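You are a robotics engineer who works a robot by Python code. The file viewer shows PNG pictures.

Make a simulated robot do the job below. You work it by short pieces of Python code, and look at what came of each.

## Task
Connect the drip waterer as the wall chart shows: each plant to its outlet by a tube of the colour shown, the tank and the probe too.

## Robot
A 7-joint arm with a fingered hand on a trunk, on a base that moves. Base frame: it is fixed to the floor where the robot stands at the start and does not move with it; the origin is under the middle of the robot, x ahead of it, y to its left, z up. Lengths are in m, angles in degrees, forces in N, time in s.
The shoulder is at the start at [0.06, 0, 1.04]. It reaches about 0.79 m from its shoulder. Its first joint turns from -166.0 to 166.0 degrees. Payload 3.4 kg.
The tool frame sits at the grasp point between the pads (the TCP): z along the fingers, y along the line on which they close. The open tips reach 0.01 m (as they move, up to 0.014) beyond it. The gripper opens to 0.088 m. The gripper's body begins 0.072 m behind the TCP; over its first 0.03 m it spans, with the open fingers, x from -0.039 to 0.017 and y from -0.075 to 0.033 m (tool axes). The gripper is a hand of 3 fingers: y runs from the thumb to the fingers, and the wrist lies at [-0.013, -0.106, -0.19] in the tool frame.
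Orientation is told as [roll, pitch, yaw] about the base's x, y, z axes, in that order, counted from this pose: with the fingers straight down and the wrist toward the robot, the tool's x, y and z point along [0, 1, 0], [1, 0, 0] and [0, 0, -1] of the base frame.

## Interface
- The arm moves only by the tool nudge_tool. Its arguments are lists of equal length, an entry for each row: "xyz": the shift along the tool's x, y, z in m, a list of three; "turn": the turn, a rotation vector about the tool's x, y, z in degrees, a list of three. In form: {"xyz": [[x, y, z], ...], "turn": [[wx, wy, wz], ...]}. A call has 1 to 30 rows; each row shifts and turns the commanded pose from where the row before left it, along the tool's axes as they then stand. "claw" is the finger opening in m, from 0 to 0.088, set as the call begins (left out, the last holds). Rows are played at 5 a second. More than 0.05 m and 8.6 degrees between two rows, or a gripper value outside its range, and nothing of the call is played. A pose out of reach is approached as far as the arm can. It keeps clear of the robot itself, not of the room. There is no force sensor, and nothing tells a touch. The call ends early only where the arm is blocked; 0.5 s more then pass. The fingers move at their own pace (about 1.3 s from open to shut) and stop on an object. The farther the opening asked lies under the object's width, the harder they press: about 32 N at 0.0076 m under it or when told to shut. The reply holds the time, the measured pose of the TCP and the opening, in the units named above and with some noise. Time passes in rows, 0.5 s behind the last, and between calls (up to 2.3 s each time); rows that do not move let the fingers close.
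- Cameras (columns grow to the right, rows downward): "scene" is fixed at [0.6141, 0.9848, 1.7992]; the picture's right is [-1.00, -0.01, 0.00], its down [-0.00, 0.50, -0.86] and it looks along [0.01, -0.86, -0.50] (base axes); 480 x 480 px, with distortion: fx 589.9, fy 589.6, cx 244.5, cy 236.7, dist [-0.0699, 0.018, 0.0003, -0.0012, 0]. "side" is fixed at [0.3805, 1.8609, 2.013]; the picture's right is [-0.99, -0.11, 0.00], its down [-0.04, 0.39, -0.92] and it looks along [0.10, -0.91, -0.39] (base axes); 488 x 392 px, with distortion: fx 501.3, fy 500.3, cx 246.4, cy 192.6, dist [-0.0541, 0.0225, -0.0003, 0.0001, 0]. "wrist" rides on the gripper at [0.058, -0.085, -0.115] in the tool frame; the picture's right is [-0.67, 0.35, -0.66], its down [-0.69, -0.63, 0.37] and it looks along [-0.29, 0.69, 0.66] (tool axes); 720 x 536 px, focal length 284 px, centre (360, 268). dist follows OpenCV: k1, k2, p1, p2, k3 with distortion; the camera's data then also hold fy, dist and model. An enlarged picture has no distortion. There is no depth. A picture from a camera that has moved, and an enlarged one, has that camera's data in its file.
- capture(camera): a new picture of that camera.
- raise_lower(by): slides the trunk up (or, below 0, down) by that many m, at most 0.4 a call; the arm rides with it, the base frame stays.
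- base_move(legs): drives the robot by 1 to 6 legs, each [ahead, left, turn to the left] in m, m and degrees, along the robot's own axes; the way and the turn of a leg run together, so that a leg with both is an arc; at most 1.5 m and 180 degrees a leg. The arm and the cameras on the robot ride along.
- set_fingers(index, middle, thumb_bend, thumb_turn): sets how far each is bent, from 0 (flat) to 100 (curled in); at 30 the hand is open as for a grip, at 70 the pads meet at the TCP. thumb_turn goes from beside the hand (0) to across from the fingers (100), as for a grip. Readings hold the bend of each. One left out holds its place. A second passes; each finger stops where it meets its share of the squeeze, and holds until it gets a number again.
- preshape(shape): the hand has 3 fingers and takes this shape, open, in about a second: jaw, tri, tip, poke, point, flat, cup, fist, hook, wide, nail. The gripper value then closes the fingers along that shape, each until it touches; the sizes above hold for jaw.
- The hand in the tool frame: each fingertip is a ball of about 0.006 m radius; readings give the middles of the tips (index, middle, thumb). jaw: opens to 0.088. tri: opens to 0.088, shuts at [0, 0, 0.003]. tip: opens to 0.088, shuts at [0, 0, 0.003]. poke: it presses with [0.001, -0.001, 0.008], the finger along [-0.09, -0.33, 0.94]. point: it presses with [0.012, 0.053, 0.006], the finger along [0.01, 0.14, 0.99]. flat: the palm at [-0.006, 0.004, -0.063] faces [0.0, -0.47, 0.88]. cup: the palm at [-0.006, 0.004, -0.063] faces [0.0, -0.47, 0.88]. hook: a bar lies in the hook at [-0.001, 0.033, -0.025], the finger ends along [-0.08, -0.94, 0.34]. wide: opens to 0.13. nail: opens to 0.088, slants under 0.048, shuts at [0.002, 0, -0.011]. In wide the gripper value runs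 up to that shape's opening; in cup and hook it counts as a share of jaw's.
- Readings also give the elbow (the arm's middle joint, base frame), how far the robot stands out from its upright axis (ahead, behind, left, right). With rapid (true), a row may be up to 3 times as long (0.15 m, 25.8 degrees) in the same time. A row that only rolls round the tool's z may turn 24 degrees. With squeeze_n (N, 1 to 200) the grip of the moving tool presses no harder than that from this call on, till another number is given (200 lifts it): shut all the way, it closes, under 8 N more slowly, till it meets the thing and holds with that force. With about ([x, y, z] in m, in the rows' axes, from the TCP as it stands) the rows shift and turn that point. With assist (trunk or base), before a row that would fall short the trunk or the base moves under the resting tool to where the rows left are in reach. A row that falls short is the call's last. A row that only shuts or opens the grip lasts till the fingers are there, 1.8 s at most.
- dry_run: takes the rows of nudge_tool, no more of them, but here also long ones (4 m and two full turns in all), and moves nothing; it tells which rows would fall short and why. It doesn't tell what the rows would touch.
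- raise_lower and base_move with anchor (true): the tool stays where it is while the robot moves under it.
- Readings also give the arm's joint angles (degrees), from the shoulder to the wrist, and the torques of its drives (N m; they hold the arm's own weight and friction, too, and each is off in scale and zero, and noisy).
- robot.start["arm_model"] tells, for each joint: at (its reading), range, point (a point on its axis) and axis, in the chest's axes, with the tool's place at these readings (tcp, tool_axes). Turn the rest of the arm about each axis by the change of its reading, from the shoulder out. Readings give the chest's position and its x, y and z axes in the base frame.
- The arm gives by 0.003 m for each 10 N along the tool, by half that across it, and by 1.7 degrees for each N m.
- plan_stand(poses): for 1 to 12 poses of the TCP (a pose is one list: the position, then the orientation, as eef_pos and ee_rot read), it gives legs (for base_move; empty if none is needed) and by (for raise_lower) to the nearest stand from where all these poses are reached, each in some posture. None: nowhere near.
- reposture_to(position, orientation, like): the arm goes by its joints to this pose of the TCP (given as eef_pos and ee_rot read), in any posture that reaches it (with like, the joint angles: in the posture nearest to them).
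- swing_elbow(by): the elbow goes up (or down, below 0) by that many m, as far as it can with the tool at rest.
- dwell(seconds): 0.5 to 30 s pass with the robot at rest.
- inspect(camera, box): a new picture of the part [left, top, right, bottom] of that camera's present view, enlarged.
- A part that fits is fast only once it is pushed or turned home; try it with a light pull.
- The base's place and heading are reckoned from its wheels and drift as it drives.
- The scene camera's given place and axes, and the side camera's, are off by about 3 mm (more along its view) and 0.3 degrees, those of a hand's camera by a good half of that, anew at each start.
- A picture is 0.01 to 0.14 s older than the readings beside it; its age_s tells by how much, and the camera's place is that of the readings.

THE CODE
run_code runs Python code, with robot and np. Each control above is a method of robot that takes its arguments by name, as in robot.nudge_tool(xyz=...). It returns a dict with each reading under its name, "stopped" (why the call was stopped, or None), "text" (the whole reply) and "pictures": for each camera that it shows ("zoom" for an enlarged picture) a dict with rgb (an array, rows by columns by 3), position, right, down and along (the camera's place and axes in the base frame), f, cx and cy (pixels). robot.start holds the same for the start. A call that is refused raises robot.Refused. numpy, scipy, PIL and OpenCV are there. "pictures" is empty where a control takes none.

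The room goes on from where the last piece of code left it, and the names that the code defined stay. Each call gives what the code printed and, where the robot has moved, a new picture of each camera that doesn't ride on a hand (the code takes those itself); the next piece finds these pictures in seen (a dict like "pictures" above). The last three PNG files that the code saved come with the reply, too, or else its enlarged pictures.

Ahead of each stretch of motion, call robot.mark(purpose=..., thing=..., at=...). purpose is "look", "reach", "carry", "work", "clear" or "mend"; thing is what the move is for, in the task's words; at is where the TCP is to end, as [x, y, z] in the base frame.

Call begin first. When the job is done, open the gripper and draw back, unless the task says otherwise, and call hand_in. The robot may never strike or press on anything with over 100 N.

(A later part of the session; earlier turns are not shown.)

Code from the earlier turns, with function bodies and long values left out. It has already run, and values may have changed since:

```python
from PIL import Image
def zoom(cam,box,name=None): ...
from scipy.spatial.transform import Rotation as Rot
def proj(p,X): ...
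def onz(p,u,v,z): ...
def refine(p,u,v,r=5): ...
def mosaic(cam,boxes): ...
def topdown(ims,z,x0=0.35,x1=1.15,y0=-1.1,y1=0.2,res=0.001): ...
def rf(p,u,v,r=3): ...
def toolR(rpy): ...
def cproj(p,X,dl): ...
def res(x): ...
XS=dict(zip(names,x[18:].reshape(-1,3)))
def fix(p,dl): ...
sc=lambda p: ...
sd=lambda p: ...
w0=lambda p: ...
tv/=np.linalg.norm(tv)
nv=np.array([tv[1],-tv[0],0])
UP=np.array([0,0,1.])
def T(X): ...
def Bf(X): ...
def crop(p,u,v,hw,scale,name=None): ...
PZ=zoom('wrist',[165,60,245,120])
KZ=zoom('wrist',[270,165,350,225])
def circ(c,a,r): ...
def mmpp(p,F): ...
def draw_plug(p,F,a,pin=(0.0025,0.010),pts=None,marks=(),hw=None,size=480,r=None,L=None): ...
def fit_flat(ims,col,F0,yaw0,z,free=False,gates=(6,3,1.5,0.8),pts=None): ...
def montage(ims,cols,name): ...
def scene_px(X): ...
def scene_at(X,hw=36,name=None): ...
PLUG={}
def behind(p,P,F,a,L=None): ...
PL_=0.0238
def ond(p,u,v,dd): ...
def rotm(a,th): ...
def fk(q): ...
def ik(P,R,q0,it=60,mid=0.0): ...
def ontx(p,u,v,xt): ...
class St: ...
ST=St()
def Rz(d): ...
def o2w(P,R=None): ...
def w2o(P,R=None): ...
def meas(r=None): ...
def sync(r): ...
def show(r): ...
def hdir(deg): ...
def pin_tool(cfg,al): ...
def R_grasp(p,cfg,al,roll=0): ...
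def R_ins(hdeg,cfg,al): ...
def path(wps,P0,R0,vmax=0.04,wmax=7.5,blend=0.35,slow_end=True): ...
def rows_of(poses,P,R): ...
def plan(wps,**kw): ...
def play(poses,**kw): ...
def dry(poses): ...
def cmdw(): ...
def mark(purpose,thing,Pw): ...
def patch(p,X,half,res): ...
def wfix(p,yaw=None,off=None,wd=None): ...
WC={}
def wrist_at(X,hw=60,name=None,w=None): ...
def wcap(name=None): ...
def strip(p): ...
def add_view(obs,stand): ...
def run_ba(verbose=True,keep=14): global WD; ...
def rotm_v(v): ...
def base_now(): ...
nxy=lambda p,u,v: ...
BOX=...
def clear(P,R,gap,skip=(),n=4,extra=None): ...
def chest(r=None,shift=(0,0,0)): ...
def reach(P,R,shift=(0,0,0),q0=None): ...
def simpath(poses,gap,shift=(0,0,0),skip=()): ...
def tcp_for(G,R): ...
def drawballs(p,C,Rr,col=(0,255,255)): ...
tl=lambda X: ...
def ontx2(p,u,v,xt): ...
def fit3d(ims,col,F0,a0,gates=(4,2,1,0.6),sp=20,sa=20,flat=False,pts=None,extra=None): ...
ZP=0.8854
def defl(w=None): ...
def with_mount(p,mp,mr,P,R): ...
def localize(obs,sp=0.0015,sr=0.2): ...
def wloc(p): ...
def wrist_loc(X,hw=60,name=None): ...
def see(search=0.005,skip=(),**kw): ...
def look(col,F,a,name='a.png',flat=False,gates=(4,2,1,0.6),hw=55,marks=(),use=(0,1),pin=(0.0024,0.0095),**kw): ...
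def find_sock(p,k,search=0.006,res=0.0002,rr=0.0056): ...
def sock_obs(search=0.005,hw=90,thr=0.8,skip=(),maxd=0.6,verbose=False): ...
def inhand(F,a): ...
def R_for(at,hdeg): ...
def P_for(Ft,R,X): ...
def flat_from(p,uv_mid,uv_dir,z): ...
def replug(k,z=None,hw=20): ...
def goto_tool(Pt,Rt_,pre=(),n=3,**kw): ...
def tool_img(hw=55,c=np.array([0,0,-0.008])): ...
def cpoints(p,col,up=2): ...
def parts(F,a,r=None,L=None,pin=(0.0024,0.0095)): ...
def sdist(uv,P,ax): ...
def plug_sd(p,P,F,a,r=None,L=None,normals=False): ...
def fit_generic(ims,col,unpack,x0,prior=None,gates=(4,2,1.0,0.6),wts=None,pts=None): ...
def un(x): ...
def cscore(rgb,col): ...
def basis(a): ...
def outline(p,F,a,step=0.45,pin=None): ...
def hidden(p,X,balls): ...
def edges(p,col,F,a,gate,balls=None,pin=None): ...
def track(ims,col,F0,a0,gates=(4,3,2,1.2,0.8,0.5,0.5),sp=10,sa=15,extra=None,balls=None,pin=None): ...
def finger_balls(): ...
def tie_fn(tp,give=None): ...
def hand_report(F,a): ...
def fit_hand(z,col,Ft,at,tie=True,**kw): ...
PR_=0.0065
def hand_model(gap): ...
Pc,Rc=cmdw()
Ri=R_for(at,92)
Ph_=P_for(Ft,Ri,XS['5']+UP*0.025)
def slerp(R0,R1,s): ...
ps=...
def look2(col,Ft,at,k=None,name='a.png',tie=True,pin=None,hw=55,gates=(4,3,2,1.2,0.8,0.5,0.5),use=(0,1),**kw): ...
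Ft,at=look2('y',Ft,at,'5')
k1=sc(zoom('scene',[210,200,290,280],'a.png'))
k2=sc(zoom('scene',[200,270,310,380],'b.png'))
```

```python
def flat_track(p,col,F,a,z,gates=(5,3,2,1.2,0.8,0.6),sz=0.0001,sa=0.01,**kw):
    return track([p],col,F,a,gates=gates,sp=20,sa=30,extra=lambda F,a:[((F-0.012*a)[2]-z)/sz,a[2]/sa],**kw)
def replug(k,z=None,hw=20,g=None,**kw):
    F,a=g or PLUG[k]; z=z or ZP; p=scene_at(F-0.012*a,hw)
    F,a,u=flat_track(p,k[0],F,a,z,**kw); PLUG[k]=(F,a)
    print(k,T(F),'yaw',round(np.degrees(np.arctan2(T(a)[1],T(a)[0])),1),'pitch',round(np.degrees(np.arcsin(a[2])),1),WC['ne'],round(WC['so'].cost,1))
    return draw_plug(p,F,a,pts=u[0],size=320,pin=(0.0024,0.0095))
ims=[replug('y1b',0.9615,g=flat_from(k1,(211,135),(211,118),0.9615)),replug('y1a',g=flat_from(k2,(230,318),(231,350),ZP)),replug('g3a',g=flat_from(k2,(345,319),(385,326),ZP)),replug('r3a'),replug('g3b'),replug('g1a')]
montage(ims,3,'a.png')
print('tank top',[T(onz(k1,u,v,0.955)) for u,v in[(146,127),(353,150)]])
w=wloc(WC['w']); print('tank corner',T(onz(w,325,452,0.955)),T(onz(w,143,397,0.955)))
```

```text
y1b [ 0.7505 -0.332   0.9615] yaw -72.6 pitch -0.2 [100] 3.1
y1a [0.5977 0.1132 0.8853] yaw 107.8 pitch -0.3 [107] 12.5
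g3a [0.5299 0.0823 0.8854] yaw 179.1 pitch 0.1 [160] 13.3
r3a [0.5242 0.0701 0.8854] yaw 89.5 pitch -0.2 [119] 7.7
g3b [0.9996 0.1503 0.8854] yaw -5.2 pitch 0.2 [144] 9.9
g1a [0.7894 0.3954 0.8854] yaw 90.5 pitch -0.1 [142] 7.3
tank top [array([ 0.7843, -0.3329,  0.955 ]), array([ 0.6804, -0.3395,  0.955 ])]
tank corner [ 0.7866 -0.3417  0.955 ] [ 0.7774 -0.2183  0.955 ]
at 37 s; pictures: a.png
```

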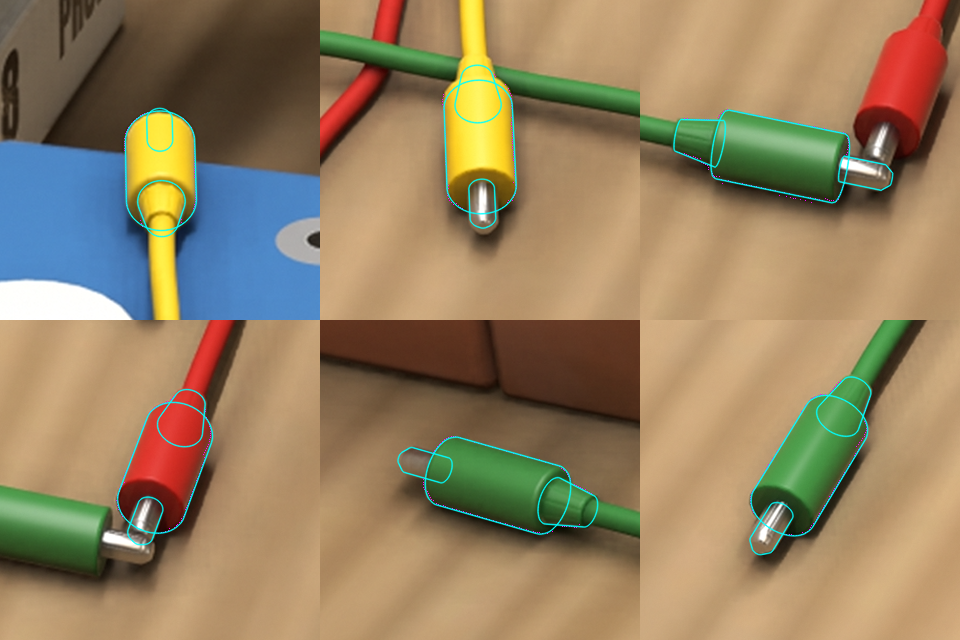

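```python
def dims(p,col,F,a,z):
    global PR_,PL_
    F,a,u=flat_track(p,col,F,a,z,gates=(2,1.2,0.8))
    for it in range(3):
        X,N,U,W=edges(p,col,F,a,0.8); mm=mmpp(p,F); s=((U-proj(p,X))*N).sum(1)*mm; ax=(F-X)@a
        side=(ax>0.002)&(ax<PL_-0.002); an=proj(p,F+0.001*a)-proj(p,F); an/=np.linalg.norm(an); c=N@an; pn=N@np.array([-an[1],an[0]])
        g=lambda m:(round(float(np.median(s[m])),2) if m.sum()>1 else None)
    return 'sides',g(side&(pn>0)),g(side&(pn<0)),'front',g((ax<0.001)&(c>0.7)),'rear',g((ax>PL_-0.001)&(ax<PL_+0.0001)&(c<-0.5)),'cone',g((ax>PL_+0.001)&(pn>0)),g((ax>PL_+0.001)&(pn<0)),(F,a)
PR_=0.0062; PL_=0.023; ims=[]
for k,p in[('g3a',scene_at(PLUG['g3a'][0],12)),('g3b',scene_at(PLUG['g3b'][0],12)),('g1a',scene_at(PLUG['g1a'][0],14)),('y1a',scene_at(PLUG['y1a'][0],14))]:
    o=dims(p,k[0],*PLUG[k],ZP); print(k,o[:-1]); ims.append(draw_plug(p,*o[-1],size=400,hw=22/mmpp(p,PLUG[k][0]),pin=(0.0024,0.0095)))
for nm,p,col,F,a in[('g3a0',wfix(PZ,0,np.zeros(3)),'g',Bf([0.5188,0.1592,ZP]),-nv),('g1b',wfix(KZ,0,np.zeros(3)),'g',*PLUG['g1b'])]:
    o=dims(p,col,F,a,ZP); print(nm,o[:-1]); ims.append(draw_plug(p,*o[-1],size=400,hw=22/mmpp(p,F),pin=(0.0024,0.0095)))
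montage(ims,3,'a.png')
p=scene_at(XS['2'],14); print(find_sock(p,'2')[3], find_sock(wrist_loc(XS['2'],50),'2'))
```

```text
g3a ('sides', 0.31, 0.25, 'front', 0.13, 'rear', 0.77, 'cone', 0.33, 0.1)
g3b ('sides', 0.13, 0.37, 'front', 0.08, 'rear', 0.65, 'cone', 0.06, 0.48)
g1a ('sides', 0.14, 0.38, 'front', 0.1, 'rear', 0.6, 'cone', 0.13, 0.36)
y1a ('sides', 0.28, 0.21, 'front', -0.02, 'rear', None, 'cone', None, None)
g3a0 ('sides', 0.12, 0.45, 'front', 0.05, 'rear', 0.65, 'cone', 0.05, 0.01)
g1b ('sides', 0.28, 0.14, 'front', 0.12, 'rear', 0.33, 'cone', 0.26, 0.16)
0.0031866172794252634 (array([360.2358, 270.4548]), 0.9474575519561768, array([ 0.7553, -0.4322,  0.9199]), 0.0032458186615258455)
at 37 s; pictures: a.png
```

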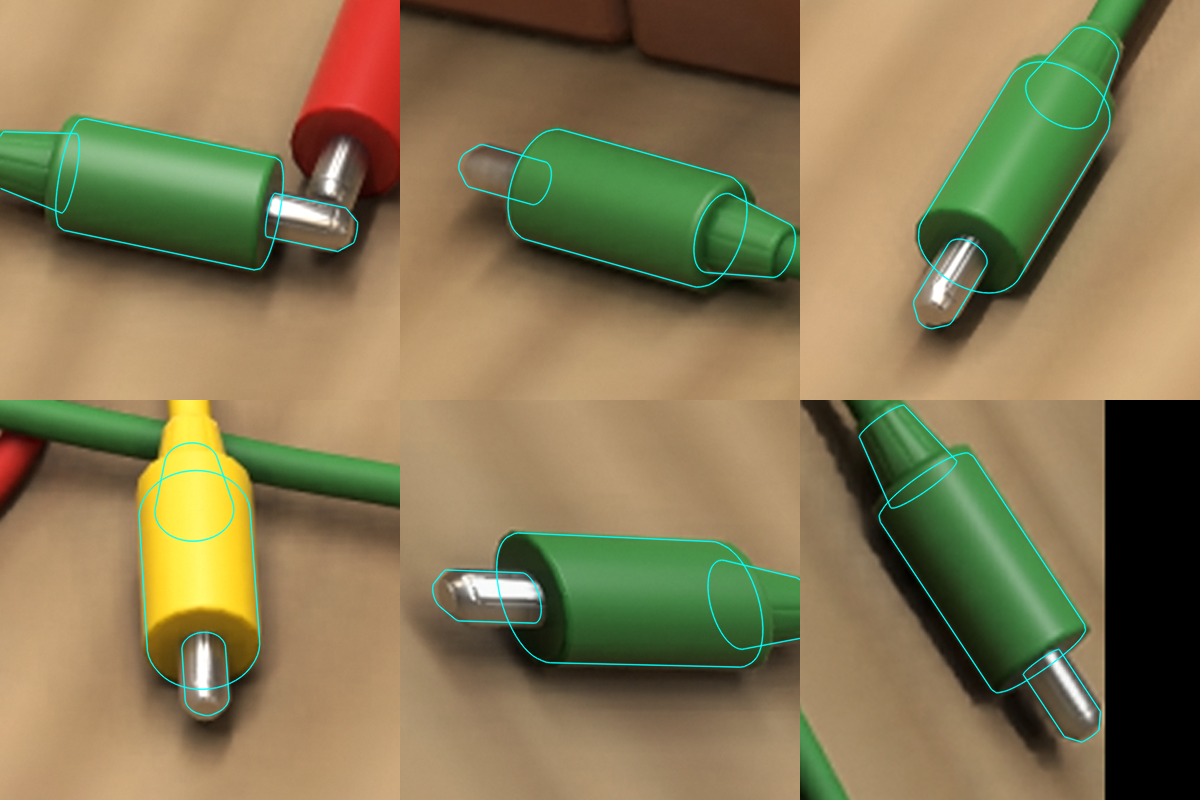

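```python
PR_=0.0065; PL_=0.024; CONE=(0.0046,0.0032,0.008); ZT=ZP-PR_
BOX['table']=(0.476,1.2,-0.76,2,0,ZT); BOX['tank']=(0.672,0.787,-0.343,-0.212,0,0.955)
TMID=np.array([0.0016,-0.0006,-0.011])
replug('y1b',0.9615); F,a=PLUG['y1b']; af=a*[1,1,0]; af/=np.linalg.norm(af); G=F-0.014*af
R=R_grasp(af,-1,35); P=G-R@TMID; print(clear(P,R,0.024,n=6),reach(P,R))
Pc,Rc=cmdw()
ps=plan([(Pc+UP*0.05,slerp(Rc,R,0.2)),(P+UP*0.06,slerp(Rc,R,0.9)),(P+UP*0.022,R,1.5)])
print(simpath(ps,0.024)); d=dry(ps); print(d)
if d.startswith('every'):
    mark('mend','yellow tube',P); r=play(ps,claw=0.024); see()
    F,a,u=flat_track(wrist_loc(G,55),'y',F,a,0.9615,sz=0.001); print(T(F),T(a),WC['sd']); wcap('a.png')
```

```text
y1b [ 0.7505 -0.3321  0.9614] yaw -72.6 pitch -0.3 [98] 3.1
[('itip-tank', -0.7), ('index-tank', -0.3), ('ttip-tank', -0.1), ('thumb-tank', 0.5), ('mid-tank', 18.2), ('index-cap', 21.6)] (np.float64(0.356), [-64, 25, -66, 118, 14, 6, -34], 0.0)
(15, [('thumb-tank', 19.0), ('itip-tank', 21.3), ('index-tank', 21.7), ('ttip-tank', 21.9), ('mid-pump', 36.3)], [-56, 15, -56, 117, -36, 11, 9], 0.0001)
every row is in reach
t 40.8 stopped None TCP(dtz) [ 0.7502 -0.3247  0.9775] off cmd mm [1.  1.1 2.2] deg [-0.   0.1  0.2] gap 0.0239
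  q [-56.7, 16.0, -56.9, 115.9, -32.1, 11.5, 5.7] tq [0.06, -4.77, -1.21, -6.33, -0.12, -0.41, 0.1] elbow [ 0.3422 -0.2316  1.2839] tips [[0.0008, 0.0174, -0.0104], [-0.0063, -0.003, -0.0404], [0.0012, -0.0191, -0.0112]] [70.0, 93.0, 50.0, 100.0]
loc ['T', '4', '2', '1', '7', 'C', 'E'] cost 2.5 tool-reading mm [-1.6 -0.5 -0.2] tool-cmd [-0.6  0.6  1.9] sd [0.13 0.16 0.16] rot [ 0.24 -0.09  0.08]
[ 0.7508 -0.3321  0.9609] [ 0.2827 -0.9592  0.0026] [0.4127 0.4914 0.3288 0.2796 0.6823]
at 41 s; pictures: scene, side, a.png
```

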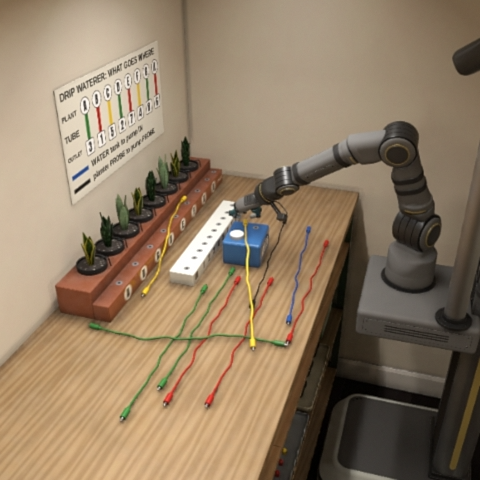

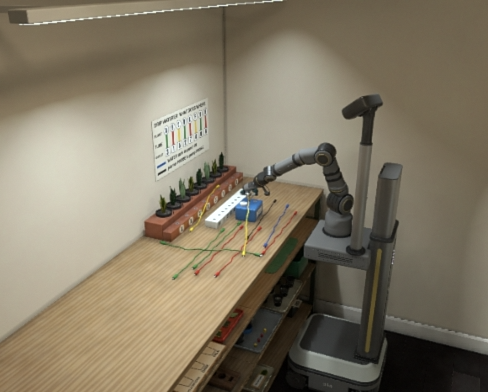

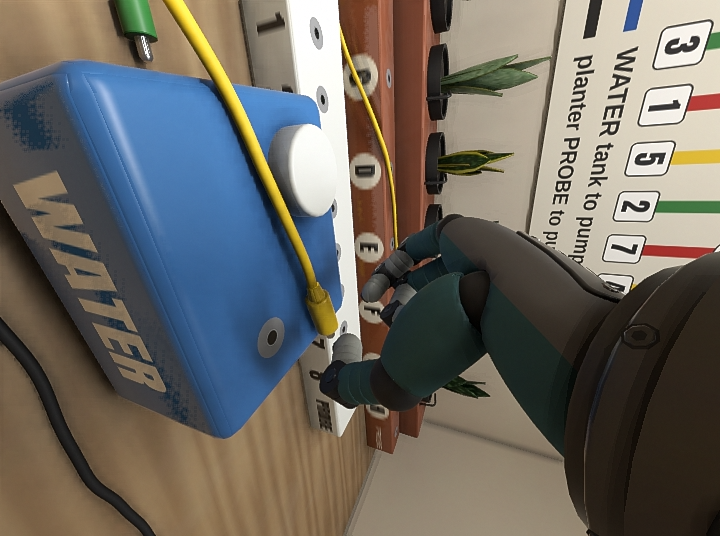

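```python
af=a*[1,1,0]; af/=np.linalg.norm(af); G=F-0.014*af; G[2]=XS['T'][2]+0.0045
R=R_grasp(af,-1,35); tm=np.array(ST.last['fingertips'])[[0,2]].mean(0); P=G-R@tm
mark('mend','yellow tube',P); r=goto_tool(P,R,n=3)
Pw,Rw=see(); print('tips z over tank',((Pw+np.array(ST.last['fingertips'])[[0,2]]@Rw.T)[:,2]-XS['T'][2])*1000)
z0=tool_img()
r=play([(ST.P,ST.R)]*6,claw=0.0,squeeze_n=8)
Pw,Rw=see(); print('tips z over tank',((Pw+np.array(ST.last['fingertips'])[[0,2]]@Rw.T)[:,2]-XS['T'][2])*1000)
z=tool_img(); at=pin_tool(-1,35); Ft,at,i1=fit_hand(z,'y',tm+0.014*at,at)
montage([z0['rgb'][:480,100:580],i1],2,'a.png'); _=scene_at(G+0.01*UP,20,'b.png')
```

```text
t 42.3 stopped None TCP(dtz) [ 0.7495 -0.3247  0.9536] off cmd mm [-0.7  1.1  4.3] deg [-0.1 -0.1  0.1] gap 0.0247
  q [-56.9, 21.6, -57.7, 116.8, -30.7, 7.5, 9.2] tq [-0.04, -4.36, 0.18, -2.38, 0.13, 0.01, 0.14] elbow [ 0.3576 -0.2092  1.2756] tips [[0.0021, 0.0176, -0.0109], [-0.0063, -0.003, -0.0404], [-0.0002, -0.019, -0.0118]] [70.0, 93.0, 50.0, 100.0]
loc ['T', '1', 'C'] cost 0.2 tool-reading mm [-0.2 -1.   0. ] tool-cmd [-0.9  0.1  4.4] sd [0.23 0.27 0.26] rot [-0.02 -0.05  0.08]
tips z over tank [6.4274 8.3635]
t 44.2 stopped None TCP(dtz) [ 0.7523 -0.3225  0.9549] off cmd mm [2.1 3.3 5.6] deg [ 0.1 -0.6  0.2] gap 0.0124
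  q [-57.0, 21.7, -57.7, 116.5, -30.7, 7.3, 9.4] tq [0.39, -2.71, 0.29, 3.16, 0.14, 2.31, 0.04] elbow [ 0.3576 -0.2092  1.2756] tips [[0.0023, 0.015, -0.0088], [-0.0063, -0.003, -0.0404], [0.0024, -0.0097, -0.0109]] [71.0, 93.0, 52.0, 100.0]
loc ['T', '1', 'PR', 'C', 'PP'] cost 2.7 tool-reading mm [-0.7 -1.6  0.1] tool-cmd [1.3 1.8 5.7] sd [0.12 0.13 0.12] rot [-0.04 -0.12  0.11]
tips z over tank [6.0505 7.4571]
in hand F [-0.0093  0.0031 -0.001 ] a [-0.8247  0.0097  0.5655] alpha 34.4 behind 14.6 outward 0.67 give [-0.49 -0.53] tipdist 24.8 sd [0.19 0.23 0.27 0.85 0.52] [49]
at 44 s; pictures: scene, side, a.png, b.png
```

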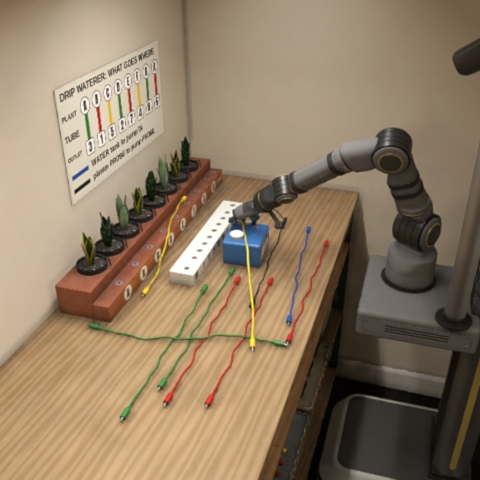

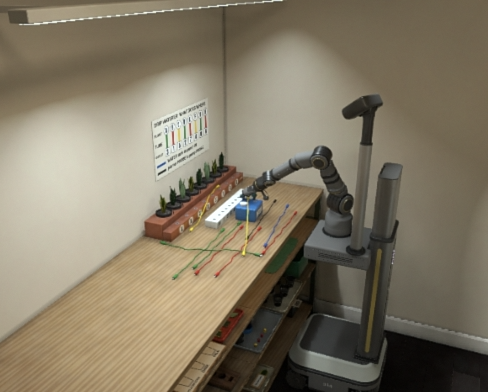

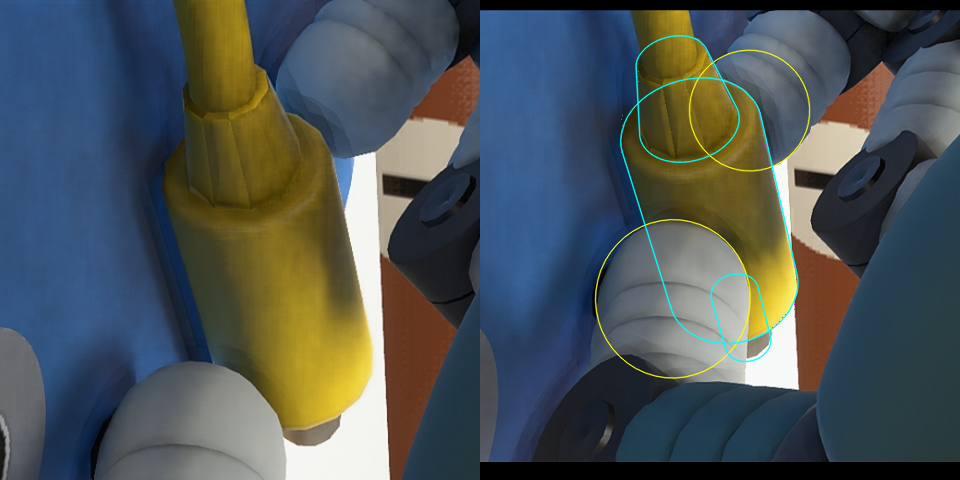

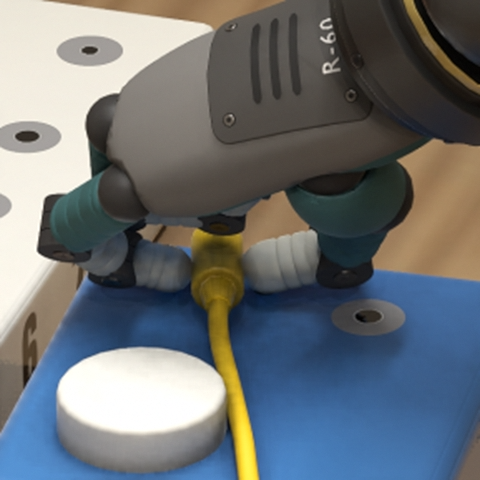

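```python
Pc,Rc=cmdw(); Ri=R_for(at,88); Ph_=P_for(Ft,Ri,XS['5']+UP*0.025)
for h in(70,80,90): R_=R_for(at,h); print(h,clear(P_for(Ft,R_,XS['5']),R_,0.012,n=4))
mark('carry','yellow tube to outlet 5',P_for(Ft,Ri,XS['5']))
r=play(plan([(Pc+UP*0.03,Rc,4)]))
z=tool_img(); Ft,at,i1=fit_hand(z,'y',Ft,at); Image.fromarray(i1).save('a.png')
```

```text
70 [('thumb-tank', 0.2), ('mid-pump', 3.6), ('ttip-pump', 7.9), ('thumb-pump', 8.3)]
80 [('thumb-tank', 2.9), ('mid-pump', 3.6), ('ttip-pump', 7.9), ('thumb-pump', 8.3)]
90 [('mid-pump', 3.6), ('ttip-pump', 7.9), ('thumb-pump', 8.3), ('thumb-tank', 8.6)]
t 46.7 stopped None TCP(dtz) [ 0.7504 -0.3256  0.9794] off cmd mm [0.2 0.3 0.1] deg [0.1 0.1 0.2] gap 0.0116
  q [-57.5, 16.5, -57.7, 115.0, -31.8, 12.8, 6.5] tq [0.53, -5.41, -0.71, -6.96, -0.02, -0.42, 0.04] elbow [ 0.3429 -0.2325  1.2839] tips [[0.0016, 0.0122, -0.0117], [-0.0068, -0.002, -0.0462], [0.0019, -0.0094, -0.0117]] [73.0, 98.0, 50.0, 100.0]
in hand F [-0.01    0.0021 -0.0034] a [-0.8917  0.0212  0.4521] alpha 26.9 behind 14.2 outward 2.12 give [-1.9 -1.9] tipdist 21.6 sd [0.19 0.25 0.28 0.86 0.42] [75]
at 47 s; pictures: scene, side, a.png
```

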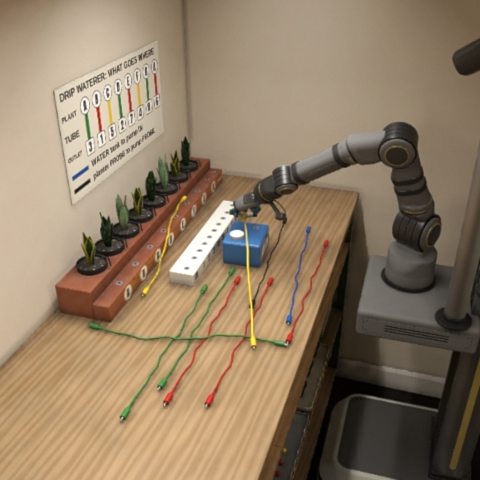

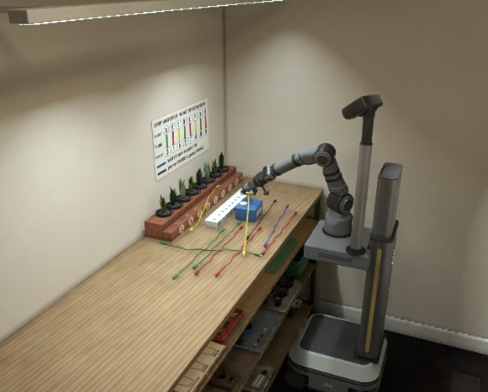

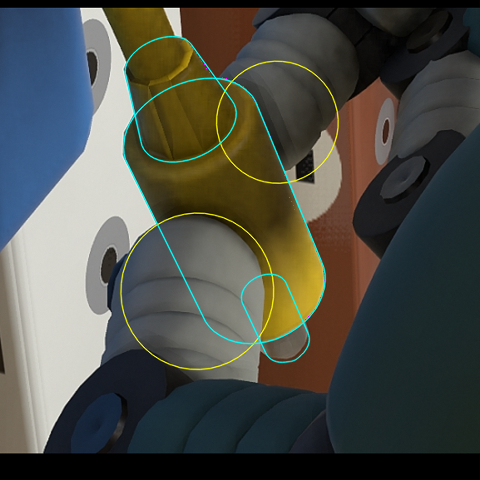

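```python
Pc,Rc=cmdw(); Ri=R_for(at,90); Ph_=P_for(Ft,Ri,XS['5']+UP*0.025); Gm=Pc+Rc@TMID
R1=slerp(Rc,Ri,0.5); G1=Bf([0.79,-0.315,1.0])
ps=plan([(G1-R1@TMID,R1)],wmax=6); print(simpath(ps,0.012)); r=play(ps)
z=tool_img(); Ft,at,i1=fit_hand(z,'y',Ft,at); Image.fromarray(i1).save('a.png'); _=scene_at(G1+0.03*tv,45,'b.png'); wcap('c.png')
```

```text
(10, [('itip-tank', 26.2), ('ttip-tank', 26.5), ('index-tank', 26.6), ('thumb-tank', 27.2)], [8, 22, -6, 94, 47, 38, -48], 0.0001)
t 49.4 stopped None TCP(dtz) [ 0.7923 -0.3139  0.9903] off cmd mm [ 1.3 -0.1  1.3] deg [-0.2  0.1  0.1] gap 0.0098
  q [7.0, 22.2, -7.1, 93.4, 46.6, 37.9, -47.2] tq [0.44, -8.78, 0.45, -7.51, 0.27, -0.08, 0.01] elbow [ 0.3995 -0.31    1.2712] tips [[0.002, 0.012, -0.0095], [-0.0068, -0.002, -0.0462], [0.0029, -0.0092, -0.0131]] [72.0, 98.0, 50.0, 100.0]
in hand F [-0.0092  0.0017 -0.0125] a [-0.8608  0.0477 -0.5067] alpha -30.5 behind 10.7 outward 4.78 give [-1.24 -0.98] tipdist 21.5 sd [0.15 0.2  0.25 1.84 0.38] [101]
at 50 s; pictures: scene, side, a.png, b.png, c.png
```

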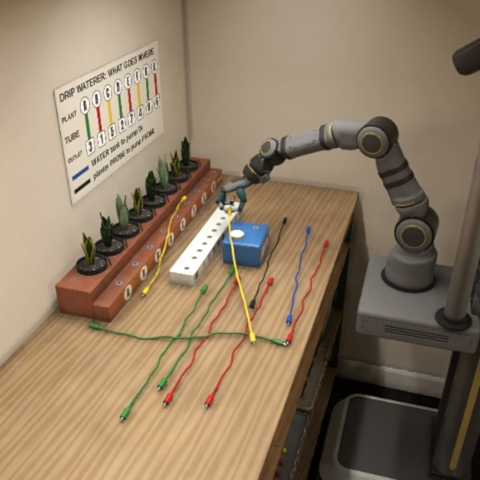

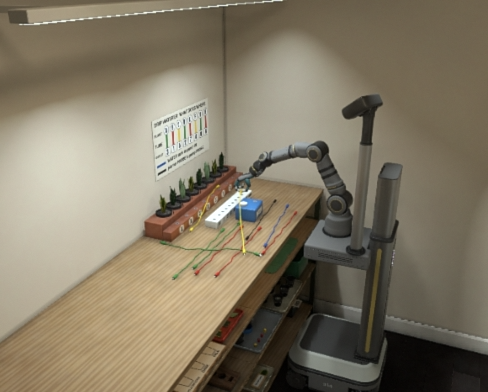

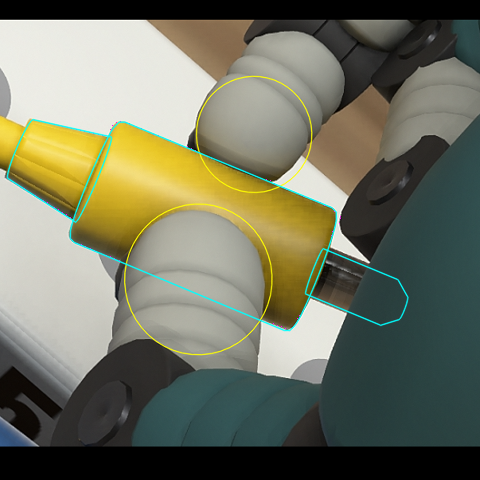

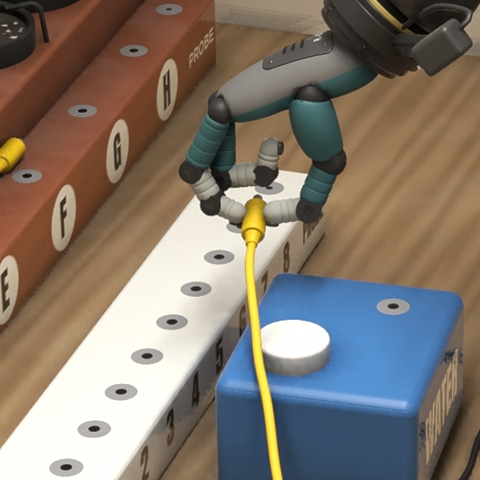

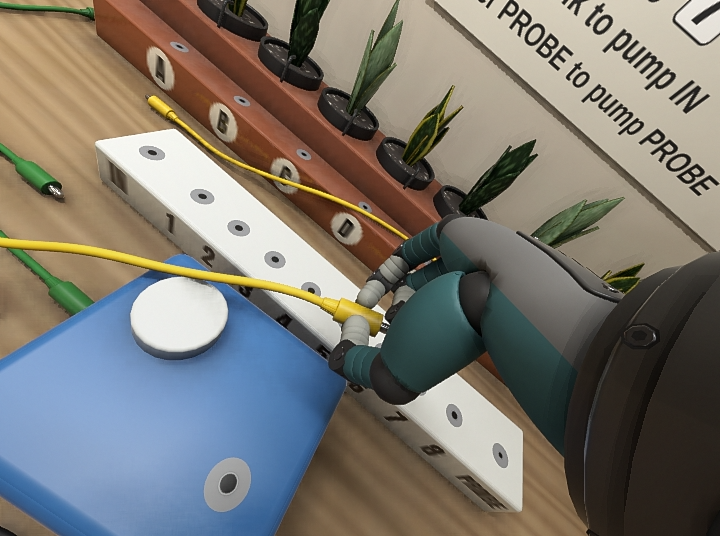

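```python
Pc,Rc=cmdw(); pdir=hdir(-75)
R1=R_grasp(pdir,-1,5); G1=Bf([0.745,-0.315,0.9655])
ps=plan([(G1+UP*0.022-R1@TMID,R1),(G1-R1@TMID,R1,2)],wmax=6); print(simpath(ps,0.012))
mark('mend','yellow tube',G1-R1@TMID); r=play(ps)
R2=R_grasp(pdir,-1,25)
r=play([(ST.P,ST.R)]*2+plan([(G1+UP*0.04,R2,3)]),claw=0.03)
r=robot.preshape(shape='jaw'); ST.last=r; show(r)
k1=sc(zoom('scene',[205,185,285,265],'a.png')); wcap('b.png')
```

```text
(7, [('ttip-tank', 3.9), ('itip-tank', 3.9), ('index-tank', 4.8), ('thumb-tank', 4.9)], [-1, 14, -10, 109, 31, 24, -49], 0.0001)
t 51.3 stopped None TCP(dtz) [ 0.7466 -0.3171  0.9551] off cmd mm [0.4 0.2 0.4] deg [0.1 0.2 0.2] gap 0.0097
  q [-0.9, 14.2, -9.4, 108.3, 29.9, 24.6, -47.9] tq [0.32, -6.9, 0.67, -5.5, 0.09, -0.19, 0.03] elbow [ 0.3667 -0.2956  1.283 ] tips [[0.0028, 0.012, -0.0103], [-0.0068, -0.002, -0.0462], [0.0017, -0.0086, -0.0117]] [73.0, 98.0, 50.0, 100.0]
t 54.4 stopped None TCP(dtz) [ 0.7451 -0.315   1.0052] off cmd mm [ 0.1 -0.  -0.3] deg [-0.1  0.1  0.1] gap 0.0301
  q [-27.6, 7.1, -26.6, 110.6, -21.6, 22.3, -4.3] tq [-0.07, -6.4, 0.13, -7.34, -0.12, -0.35, 0.1] elbow [ 0.333  -0.2774  1.2912] tips [[0.0017, 0.0208, -0.0102], [-0.0065, -0.003, -0.0404], [0.0014, -0.0218, -0.0108]] [66.0, 93.0, 49.0, 100.0]
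t 55.3 stopped None TCP(dtz) [ 0.7441 -0.3163  1.0061] off cmd mm [-0.9 -1.3  0.6] deg [-0.1  0.1  0.1] gap 0.0785
  q [-27.7, 7.1, -26.6, 110.6, -21.9, 22.4, -4.0] tq [0.18, -6.33, 0.28, -7.02, -0.06, -0.5, 0.06] elbow [ 0.333  -0.2774  1.2912] tips [[0.0058, 0.048, 0.0026], [-0.0083, 0.0436, 0.0036], [0.0005, -0.0487, 0.0019]] [32.0, 36.0, 33.0, 97.0]
at 55 s; pictures: scene, side, a.png, b.png
```

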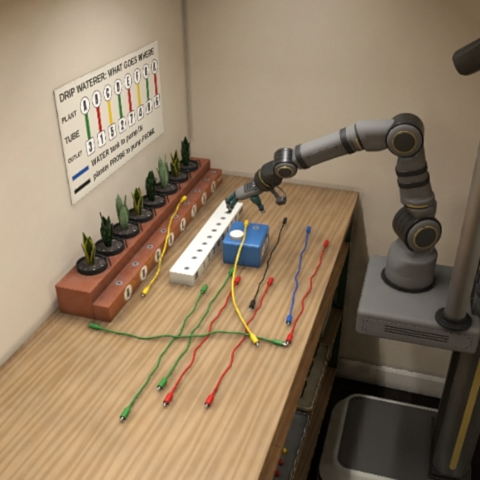

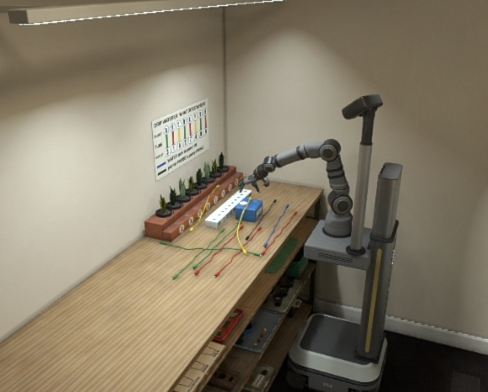

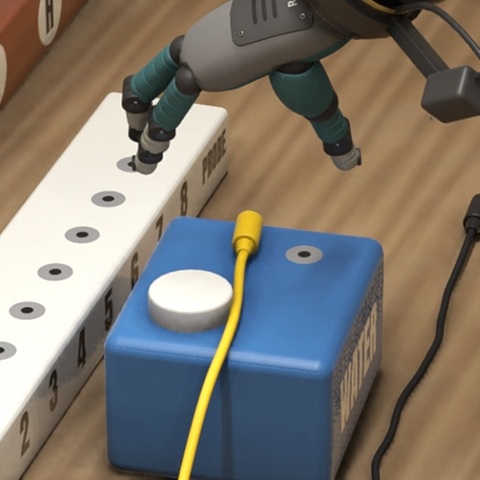

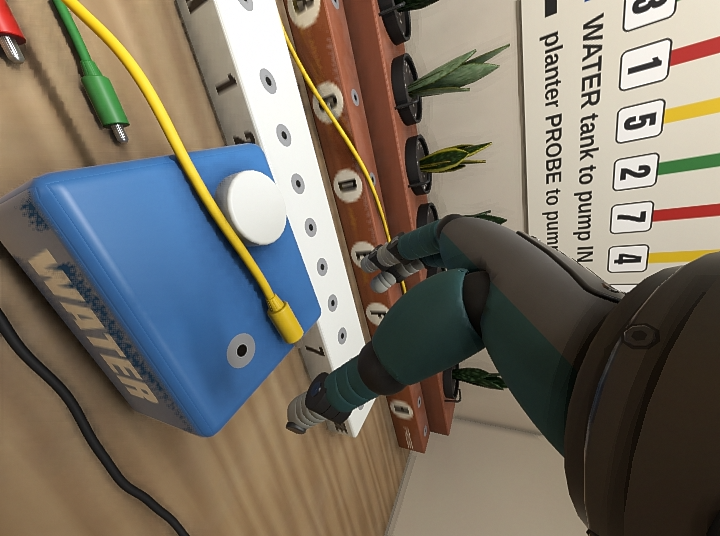

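```python
lib11=r'''
def hand_model(gap):
    s=(gap-0.0227)/(0.088-0.0227); V=lambda *a:np.array(a,float); L=lambda a,b:V(*a)*(1-s)+V(*b)*s
    it,idp,ip,im=L((0.005,0.0177,0.0033),(0.006,0.0485,0.003)),L((0.0055,0.0244,-0.0082),(0.0058,0.043,-0.010)),L((0.007,0.030,-0.0275),(0.0063,0.0355,-0.029)),V(0.009,0.0255,-0.064)
    mt,mdp,mp,mm=L((-0.009,0.0177,0.0035),(-0.009,0.0504,0.003)),L((-0.010,0.029,-0.005),(-0.011,0.053,-0.009)),L((-0.012,0.040,-0.026),(-0.013,0.051,-0.032)),V(-0.016,0.0255,-0.064)
    tt,ti,tm,tb=L((0,-0.0177,0.003),(0,-0.050,0.001)),L((0.001,-0.0235,-0.009),(0,-0.0457,-0.014)),L((0.001,-0.0315,-0.0375),(0,-0.037,-0.040)),V(0,-0.02,-0.064)
    caps=[('itip',it,it,0.006),('index',it*0.3+idp*0.7,idp,0.0065),('index',idp,ip,0.007),('index',ip,im,0.0075),('ttip',tt,tt,0.0068),('thumb',tt*0.3+ti*0.7,ti,0.0072),('thumb',ti,tm,0.008),('thumb',tm*0.6+tb*0.4,tb,0.012),
     ('mtip',mt,mt,0.006),('mid',mt*0.3+mdp*0.7,mdp,0.0065),('mid',mdp,mp,0.007),('mid',mp,mm,0.0075),
     ('palm',V(0.003,0.012,-0.075),V(0,-0.035,-0.10),0.015),('palm',V(-0.016,0.012,-0.075),V(-0.021,-0.035,-0.10),0.015),
     ('flange',V(-0.013,-0.056,-0.124),V(-0.013,-0.08,-0.155),0.036),('wrist',V(-0.013,-0.106,-0.19),V(-0.013,-0.106,-0.19),0.046),('cam',V(0.062,-0.095,-0.123),V(0.062,-0.095,-0.123),0.021),('cam',V(0.062,-0.095,-0.123),V(0.01,-0.07,-0.125),0.01)]
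    C=[];Rr=[];N=[]
    for n,a,b,r in caps:
        for u in (np.linspace(0,1,5) if np.linalg.norm(a-b)>0 else [0]): C.append(a+(b-a)*u);Rr.append(r);N.append(n)
    return np.array(C),np.array(Rr),N
def finger_balls():
    tp=np.array(ST.last['fingertips']); u=np.array([0,0.005,0.01,0.015,0.021])[:,None]
    return np.vstack([tp[0]+u*np.array([0,0.42,-0.9]),tp[1]+u*np.array([0,0.7,-0.7]),tp[2]+u*np.array([0,-0.25,-0.97])]),np.r_[[0.0062]*10,[0.0072]*5]
RAD=np.array([0.006,0.006,0.0068])
def gives(tp,F,a): return np.linalg.norm(np.cross(tp-F,a),axis=1)-RAD-PR_
def tie3(tp,sg=0.0007):
    def f(F,a):
        d=gives(tp,F,a); return [(min(d[0],d[1])-d[2])/sg]
    return f
def hand_report(F,a):
    tp=np.array(ST.last['fingertips']); e=np.cross(a,[0,1,0.]); e/=np.linalg.norm(e); e*=np.sign(e[2])
    print('in hand F',F,'a',a,'alpha',round(np.degrees(np.arctan2(a[2],abs(a[0]))),1),'behind',np.round((F-tp)@a*1000,1),'outward',np.round((F-tp)@e*1000,1),'give',np.round(gives(tp,F,a)*1000,1),'sd',np.round(WC['sd'],2),WC['ne'])
def fit_hand(z,col,Ft,at,tie=True,**kw):
    tp=np.array(ST.last['fingertips'])
    F,a,used=track([z],col,Ft,at,extra=tie3(tp) if tie else None,balls=finger_balls(),**kw); hand_report(F,a)
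    q=dict(z); q['rgb']=drawballs(z,tp,RAD,(255,255,0))
    return F,a,draw_plug(q,F,a,pts=used[0],hw=24/mmpp(z,F),pin=(0.0025,0.010))
def look2(col,Ft,at,k=None,name='a.png',tie=True,pin=None,hw=55,gates=(4,3,2,1.2,0.8,0.5,0.5),use=(0,1),pl=0.010,**kw):
    Pw,Rw=WC['tool']; F,a=Pw+Rw@Ft,Rw@at
    c=F-0.004*a if k is None else (F+XS[k])/2-0.004*a
    wz=wrist_loc(F-0.008*a,hw); sz=scene_at(c,20); WC['wz'],WC['sz']=wz,sz
    tp=Pw+np.array(ST.last['fingertips'])@Rw.T; C,Rr=finger_balls()
    F,a,used=track([(wz,sz)[i] for i in use],col,F,a,gates=gates,extra=tie3(tp,0.0015) if tie else None,balls=(Pw+C@Rw.T,Rr),pin=pin,**kw); us=dict(zip(use,used))
    ims=[]
    for i,p in enumerate((wz,sz)):
        q=dict(p); q['rgb']=drawballs(p,tp,RAD,(255,255,0)); ims.append(draw_plug(q,F,a,pts=us.get(i),hw=(26 if i==0 else 36)/mmpp(p,F),marks=[XS[k]] if k else (),pin=pin or (0.0025,pl)))
    montage(ims,2,name); Ft,at=inhand(F,a); hand_report(Ft,at)
    if k: print('  pin tip - socket mm',np.round(T(F+pl*a-XS[k])*1000,2),'face - socket',np.round(T(F-XS[k])*1000,2),'tilt deg',np.round(np.degrees(T(a)[:2]),1))
    else: print('  F',T(F),'a',T(a))
    return Ft,at
TJ=np.array([0,0,0.0032])
def jaw_grasp(F,a,cfg,al,zs,psi=0,lift=0.0):
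    af=a*[1,1,0]; af=af/np.linalg.norm(af); low=(0.005 if cfg<0 else 0.009)*np.sin(np.radians(al))
    roll=np.degrees(np.clip((low-0.0006)/0.031,0,0.12)); R=Rz(psi)@R_grasp(af,cfg,al,roll)
    back=0.0205-(0.005 if cfg<0 else 0.009)*np.cos(np.radians(al))
    G=F-back*af; G[2]=zs+0.0064+low-0.0155*np.radians(roll)+lift
    return G-R@TJ,R
'''
exec(lib11)
Pw,Rw=see()
i0=replug('y1b',0.9615,g=flat_from(k1,(248,231),(250,212),0.9615)); F,a=PLUG['y1b']
F,a,u=flat_track(wrist_loc(F-0.012*a,55),'y',F,a,0.9615,sz=0.0005); print(T(F),T(a))
P,R=jaw_grasp(F,a,-1,25,XS['T'][2]); print(clear(P,R,0.024,n=6))
mark('mend','yellow tube',P); r=goto_tool(P,R,pre=[(P+UP*0.015,R,4)],n=3,claw=0.024,squeeze_n=12)
Pw,Rw=see(); print('tips z over tank',((Pw+np.array(ST.last['fingertips'])@Rw.T)[:,2]-XS['T'][2])*1000)
Ft,at=inhand(F,a); Ft,at=look2('y',Ft,at,tie=False,sp=1)
```

```text
loc ['T', '3', '2', '4', '1', '5', '6', '7', 'D', 'C', 'H'] cost 1.1 tool-reading mm [0.1 0.8 0.7] tool-cmd [-0.7 -0.4  1.3] sd [0.11 0.11 0.17] rot [-0.04 -0.05  0.04]
y1b [ 0.7449 -0.328   0.9615] yaw -78.8 pitch -0.2 [100] 2.5
[ 0.7447 -0.3281  0.9616] [ 0.1868 -0.9824  0.0037]
[('ttip-tank', 0.3), ('itip-tank', 0.4), ('mtip-tank', 6.2), ('thumb-tank', 7.0), ('index-tank', 7.3), ('mid-tank', 11.8)]
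t 57.5 stopped None TCP(dtz) [ 0.7415 -0.3096  0.9659] off cmd mm [-0.5  1.1  1.5] deg [-0.1 -0.1  0.2] gap 0.0257
  q [-37.2, 10.9, -34.9, 116.7, -42.8, 14.5, 24.4] tq [-0.19, -5.01, -0.24, -5.18, -0.08, -0.15, 0.08] elbow [ 0.3451 -0.2613  1.2895] tips [[0.0048, 0.0188, 0.0032], [-0.0089, 0.0179, 0.0044], [0.0005, -0.0194, 0.0024]] [60.0, 59.0, 57.0, 100.0]
loc ['2', '1', '5', '7', 'C'] cost 0.3 tool-reading mm [-0.4 -1.4  0.6] tool-cmd [-0.9 -0.4  2.2] sd [0.18 0.24 0.23] rot [ 0.07 -0.01  0.04]
tips z over tank [ 7.607  12.2704  8.1673]
in hand F [-0.0138  0.0003  0.0123] a [-0.9043  0.0079  0.4267] alpha 25.3 behind [20.5  7.6 17.3] outward [0.3 5.1 2.9] give [6.2 5.9 6.5] sd [0.05 0.14 0.06 0.26 0.38] [74, 98]
  F [ 0.745  -0.3283  0.9612] a [ 0.1956 -0.9807 -0.0031]
at 58 s; pictures: scene, side, a.png
```

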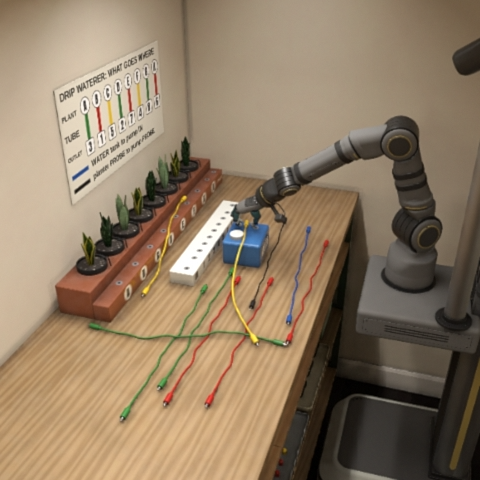

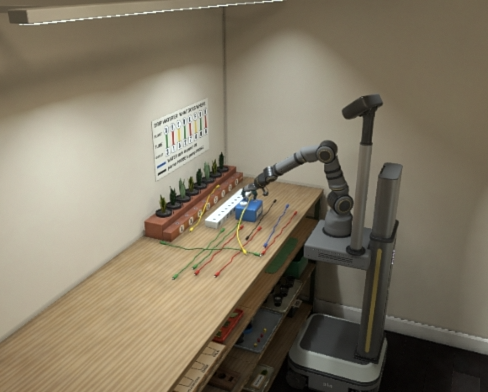

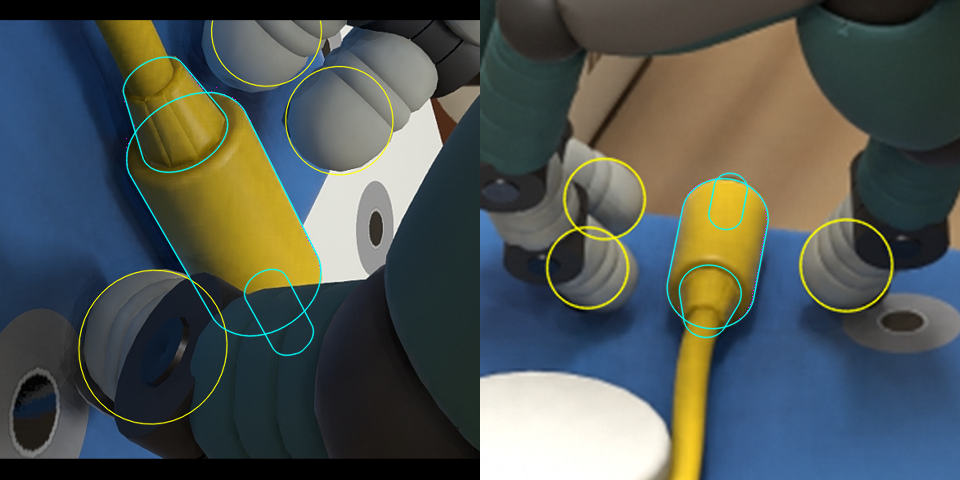

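```python
r=play([(ST.P,ST.R)]*6,claw=0.0,squeeze_n=12)
z=tool_img(c=np.array([0,0,0.004])); Ft,at,i1=fit_hand(z,'y',Ft,at)
Pc,Rc=cmdw(); mark('carry','yellow tube to outlet 5',XS['5']+UP*0.016)
r=play(plan([(Pc+UP*0.03,Rc,4)]))
z=tool_img(c=np.array([0,0,0.004])); Ft,at,i2=fit_hand(z,'y',Ft,at); montage([i1,i2],2,'a.png'); _=scene_at(Pc+UP*0.035,18,'b.png')
```

```text
t 59.4 stopped None TCP(dtz) [ 0.7435 -0.3095  0.9686] off cmd mm [1.5 1.2 4.2] deg [-0.1 -0.3  0.1] gap 0.0034
  q [-37.5, 10.8, -35.1, 116.6, -43.1, 14.5, 24.7] tq [-0.27, -3.54, 0.5, -1.09, 0.15, 0.93, 0.15] elbow [ 0.3449 -0.2603  1.293 ] tips [[0.0063, 0.0108, 0.0038], [-0.0095, 0.0078, 0.0038], [0.0001, -0.0102, 0.0025]] [65.0, 68.0, 67.0, 100.0]
in hand F [-0.0142  0.0005  0.015 ] a [-0.9055  0.0244  0.4237] alpha 25.1 behind [23.   8.8 18.5] outward [1.5 8.2 5.3] give [-1.5 -1.4 -1.8] sd [0.38 0.53 0.5  4.22 1.12] [43]
t 61.3 stopped None TCP(dtz) [ 0.7416 -0.3102  0.9955] off cmd mm [-0.5  0.5  1.1] deg [ 0.  -0.   0.1] gap 0.0027
  q [-34.9, 7.1, -31.9, 114.4, -37.6, 19.7, 17.0] tq [0.53, -6.51, 0.41, -7.36, -0.04, -0.24, 0.03] elbow [ 0.3321 -0.2738  1.2967] tips [[0.0053, 0.009, 0.0041], [-0.0083, 0.0072, 0.0041], [0.0, -0.0094, 0.003]] [66.0, 69.0, 68.0, 100.0]
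in hand F [ 0.0069 -0.0003  0.0053] a [ 0.8836  0.0511 -0.4654] alpha -27.8 behind [ 0.4 12.5  5.5] outward [1.8 8.1 5.2] give [-3. -1. -3.] sd [ 0.6   1.57  1.55 12.87  4.81] [14]
at 61 s; pictures: scene, side, a.png, b.png
```

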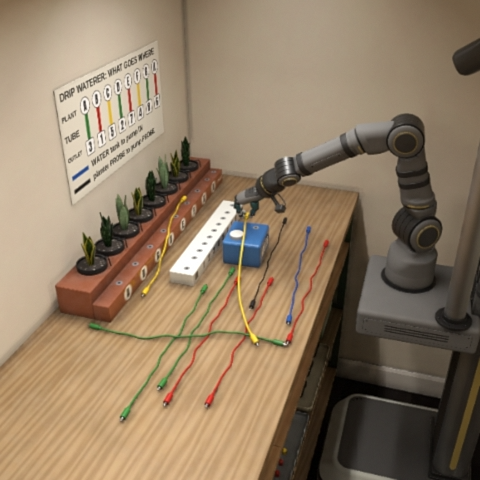

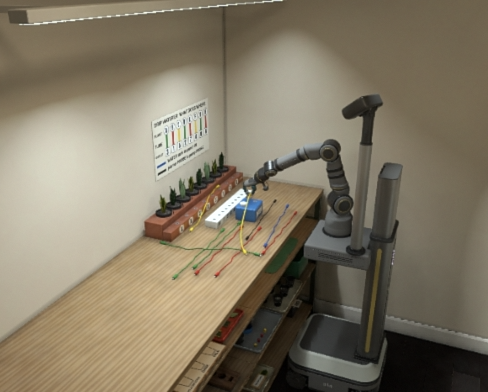

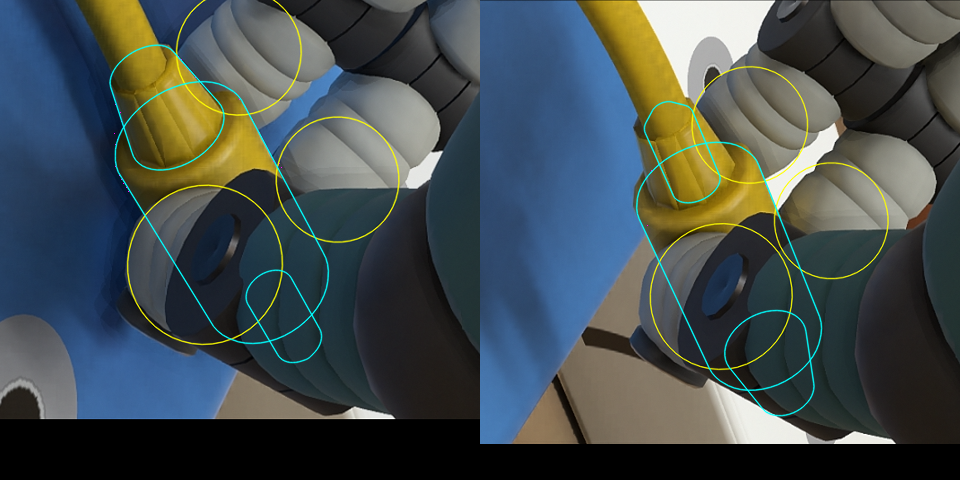

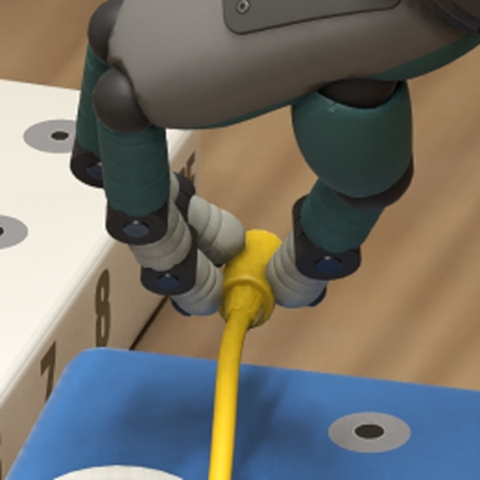

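```python
at=pin_tool(-1,25); Ft=np.array([-0.0142,0.0,0.0135])
Pc,Rc=cmdw(); Ri=R_for(at,88)
R1=slerp(Rc,Ri,0.7); G1=Bf([0.765,-0.315,1.005])
ps=plan([(G1-R1@TJ,R1)],wmax=6); print(simpath(ps,0.012)); r=play(ps)
see(); Ft,at=look2('y',Ft,at,tie=False); _=scene_at(G1+0.02*tv,36,'b.png')
```

```text
(12, [('ttip-tank', 29.4), ('itip-tank', 29.7), ('mtip-tank', 34.7), ('thumb-tank', 35.9), ('mid-tank', 41.9)], [13, 22, -11, 99, 69, 53, -53], 0.0001)
t 64.3 stopped None TCP(dtz) [ 0.7642 -0.3173  1.008 ] off cmd mm [-0.7 -0.3  0.5] deg [-0.2  0.1  0.2] gap 0.0
  q [10.6, 22.2, -13.5, 98.3, 69.9, 54.0, -52.8] tq [-0.1, -8.46, -0.03, -6.84, 0.3, 0.41, 0.05] elbow [ 0.3948 -0.3225  1.2678] tips [[0.0057, 0.0007, 0.0028], [-0.0097, 0.0013, 0.0029], [-0.0011, -0.0019, 0.0024]] [70.0, 71.0, 70.0, 100.0]
loc ['T', '7', '3', '2', '1', 'IN', 'D', 'C', 'B', 'A'] cost 1.5 tool-reading mm [-0.1 -0.6 -0.5] tool-cmd [-0.8 -0.9  0. ] sd [0.12 0.13 0.25] rot [0.06 0.02 0.01]
in hand F [-0.0142 -0.      0.0135] a [-0.9063  0.      0.4226] alpha 25.0 behind [22.6  8.6 16.6] outward [1.3 7.7 4.5] give [-11.   -4.7  -8.4] sd [10. 10. 10. 15. 15.] [0, 0]
  F [ 0.7651 -0.3207  0.9882] a [ 0.0516 -0.4513 -0.8909]
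at 68 s; pictures: scene, side, a.png, b.png
```

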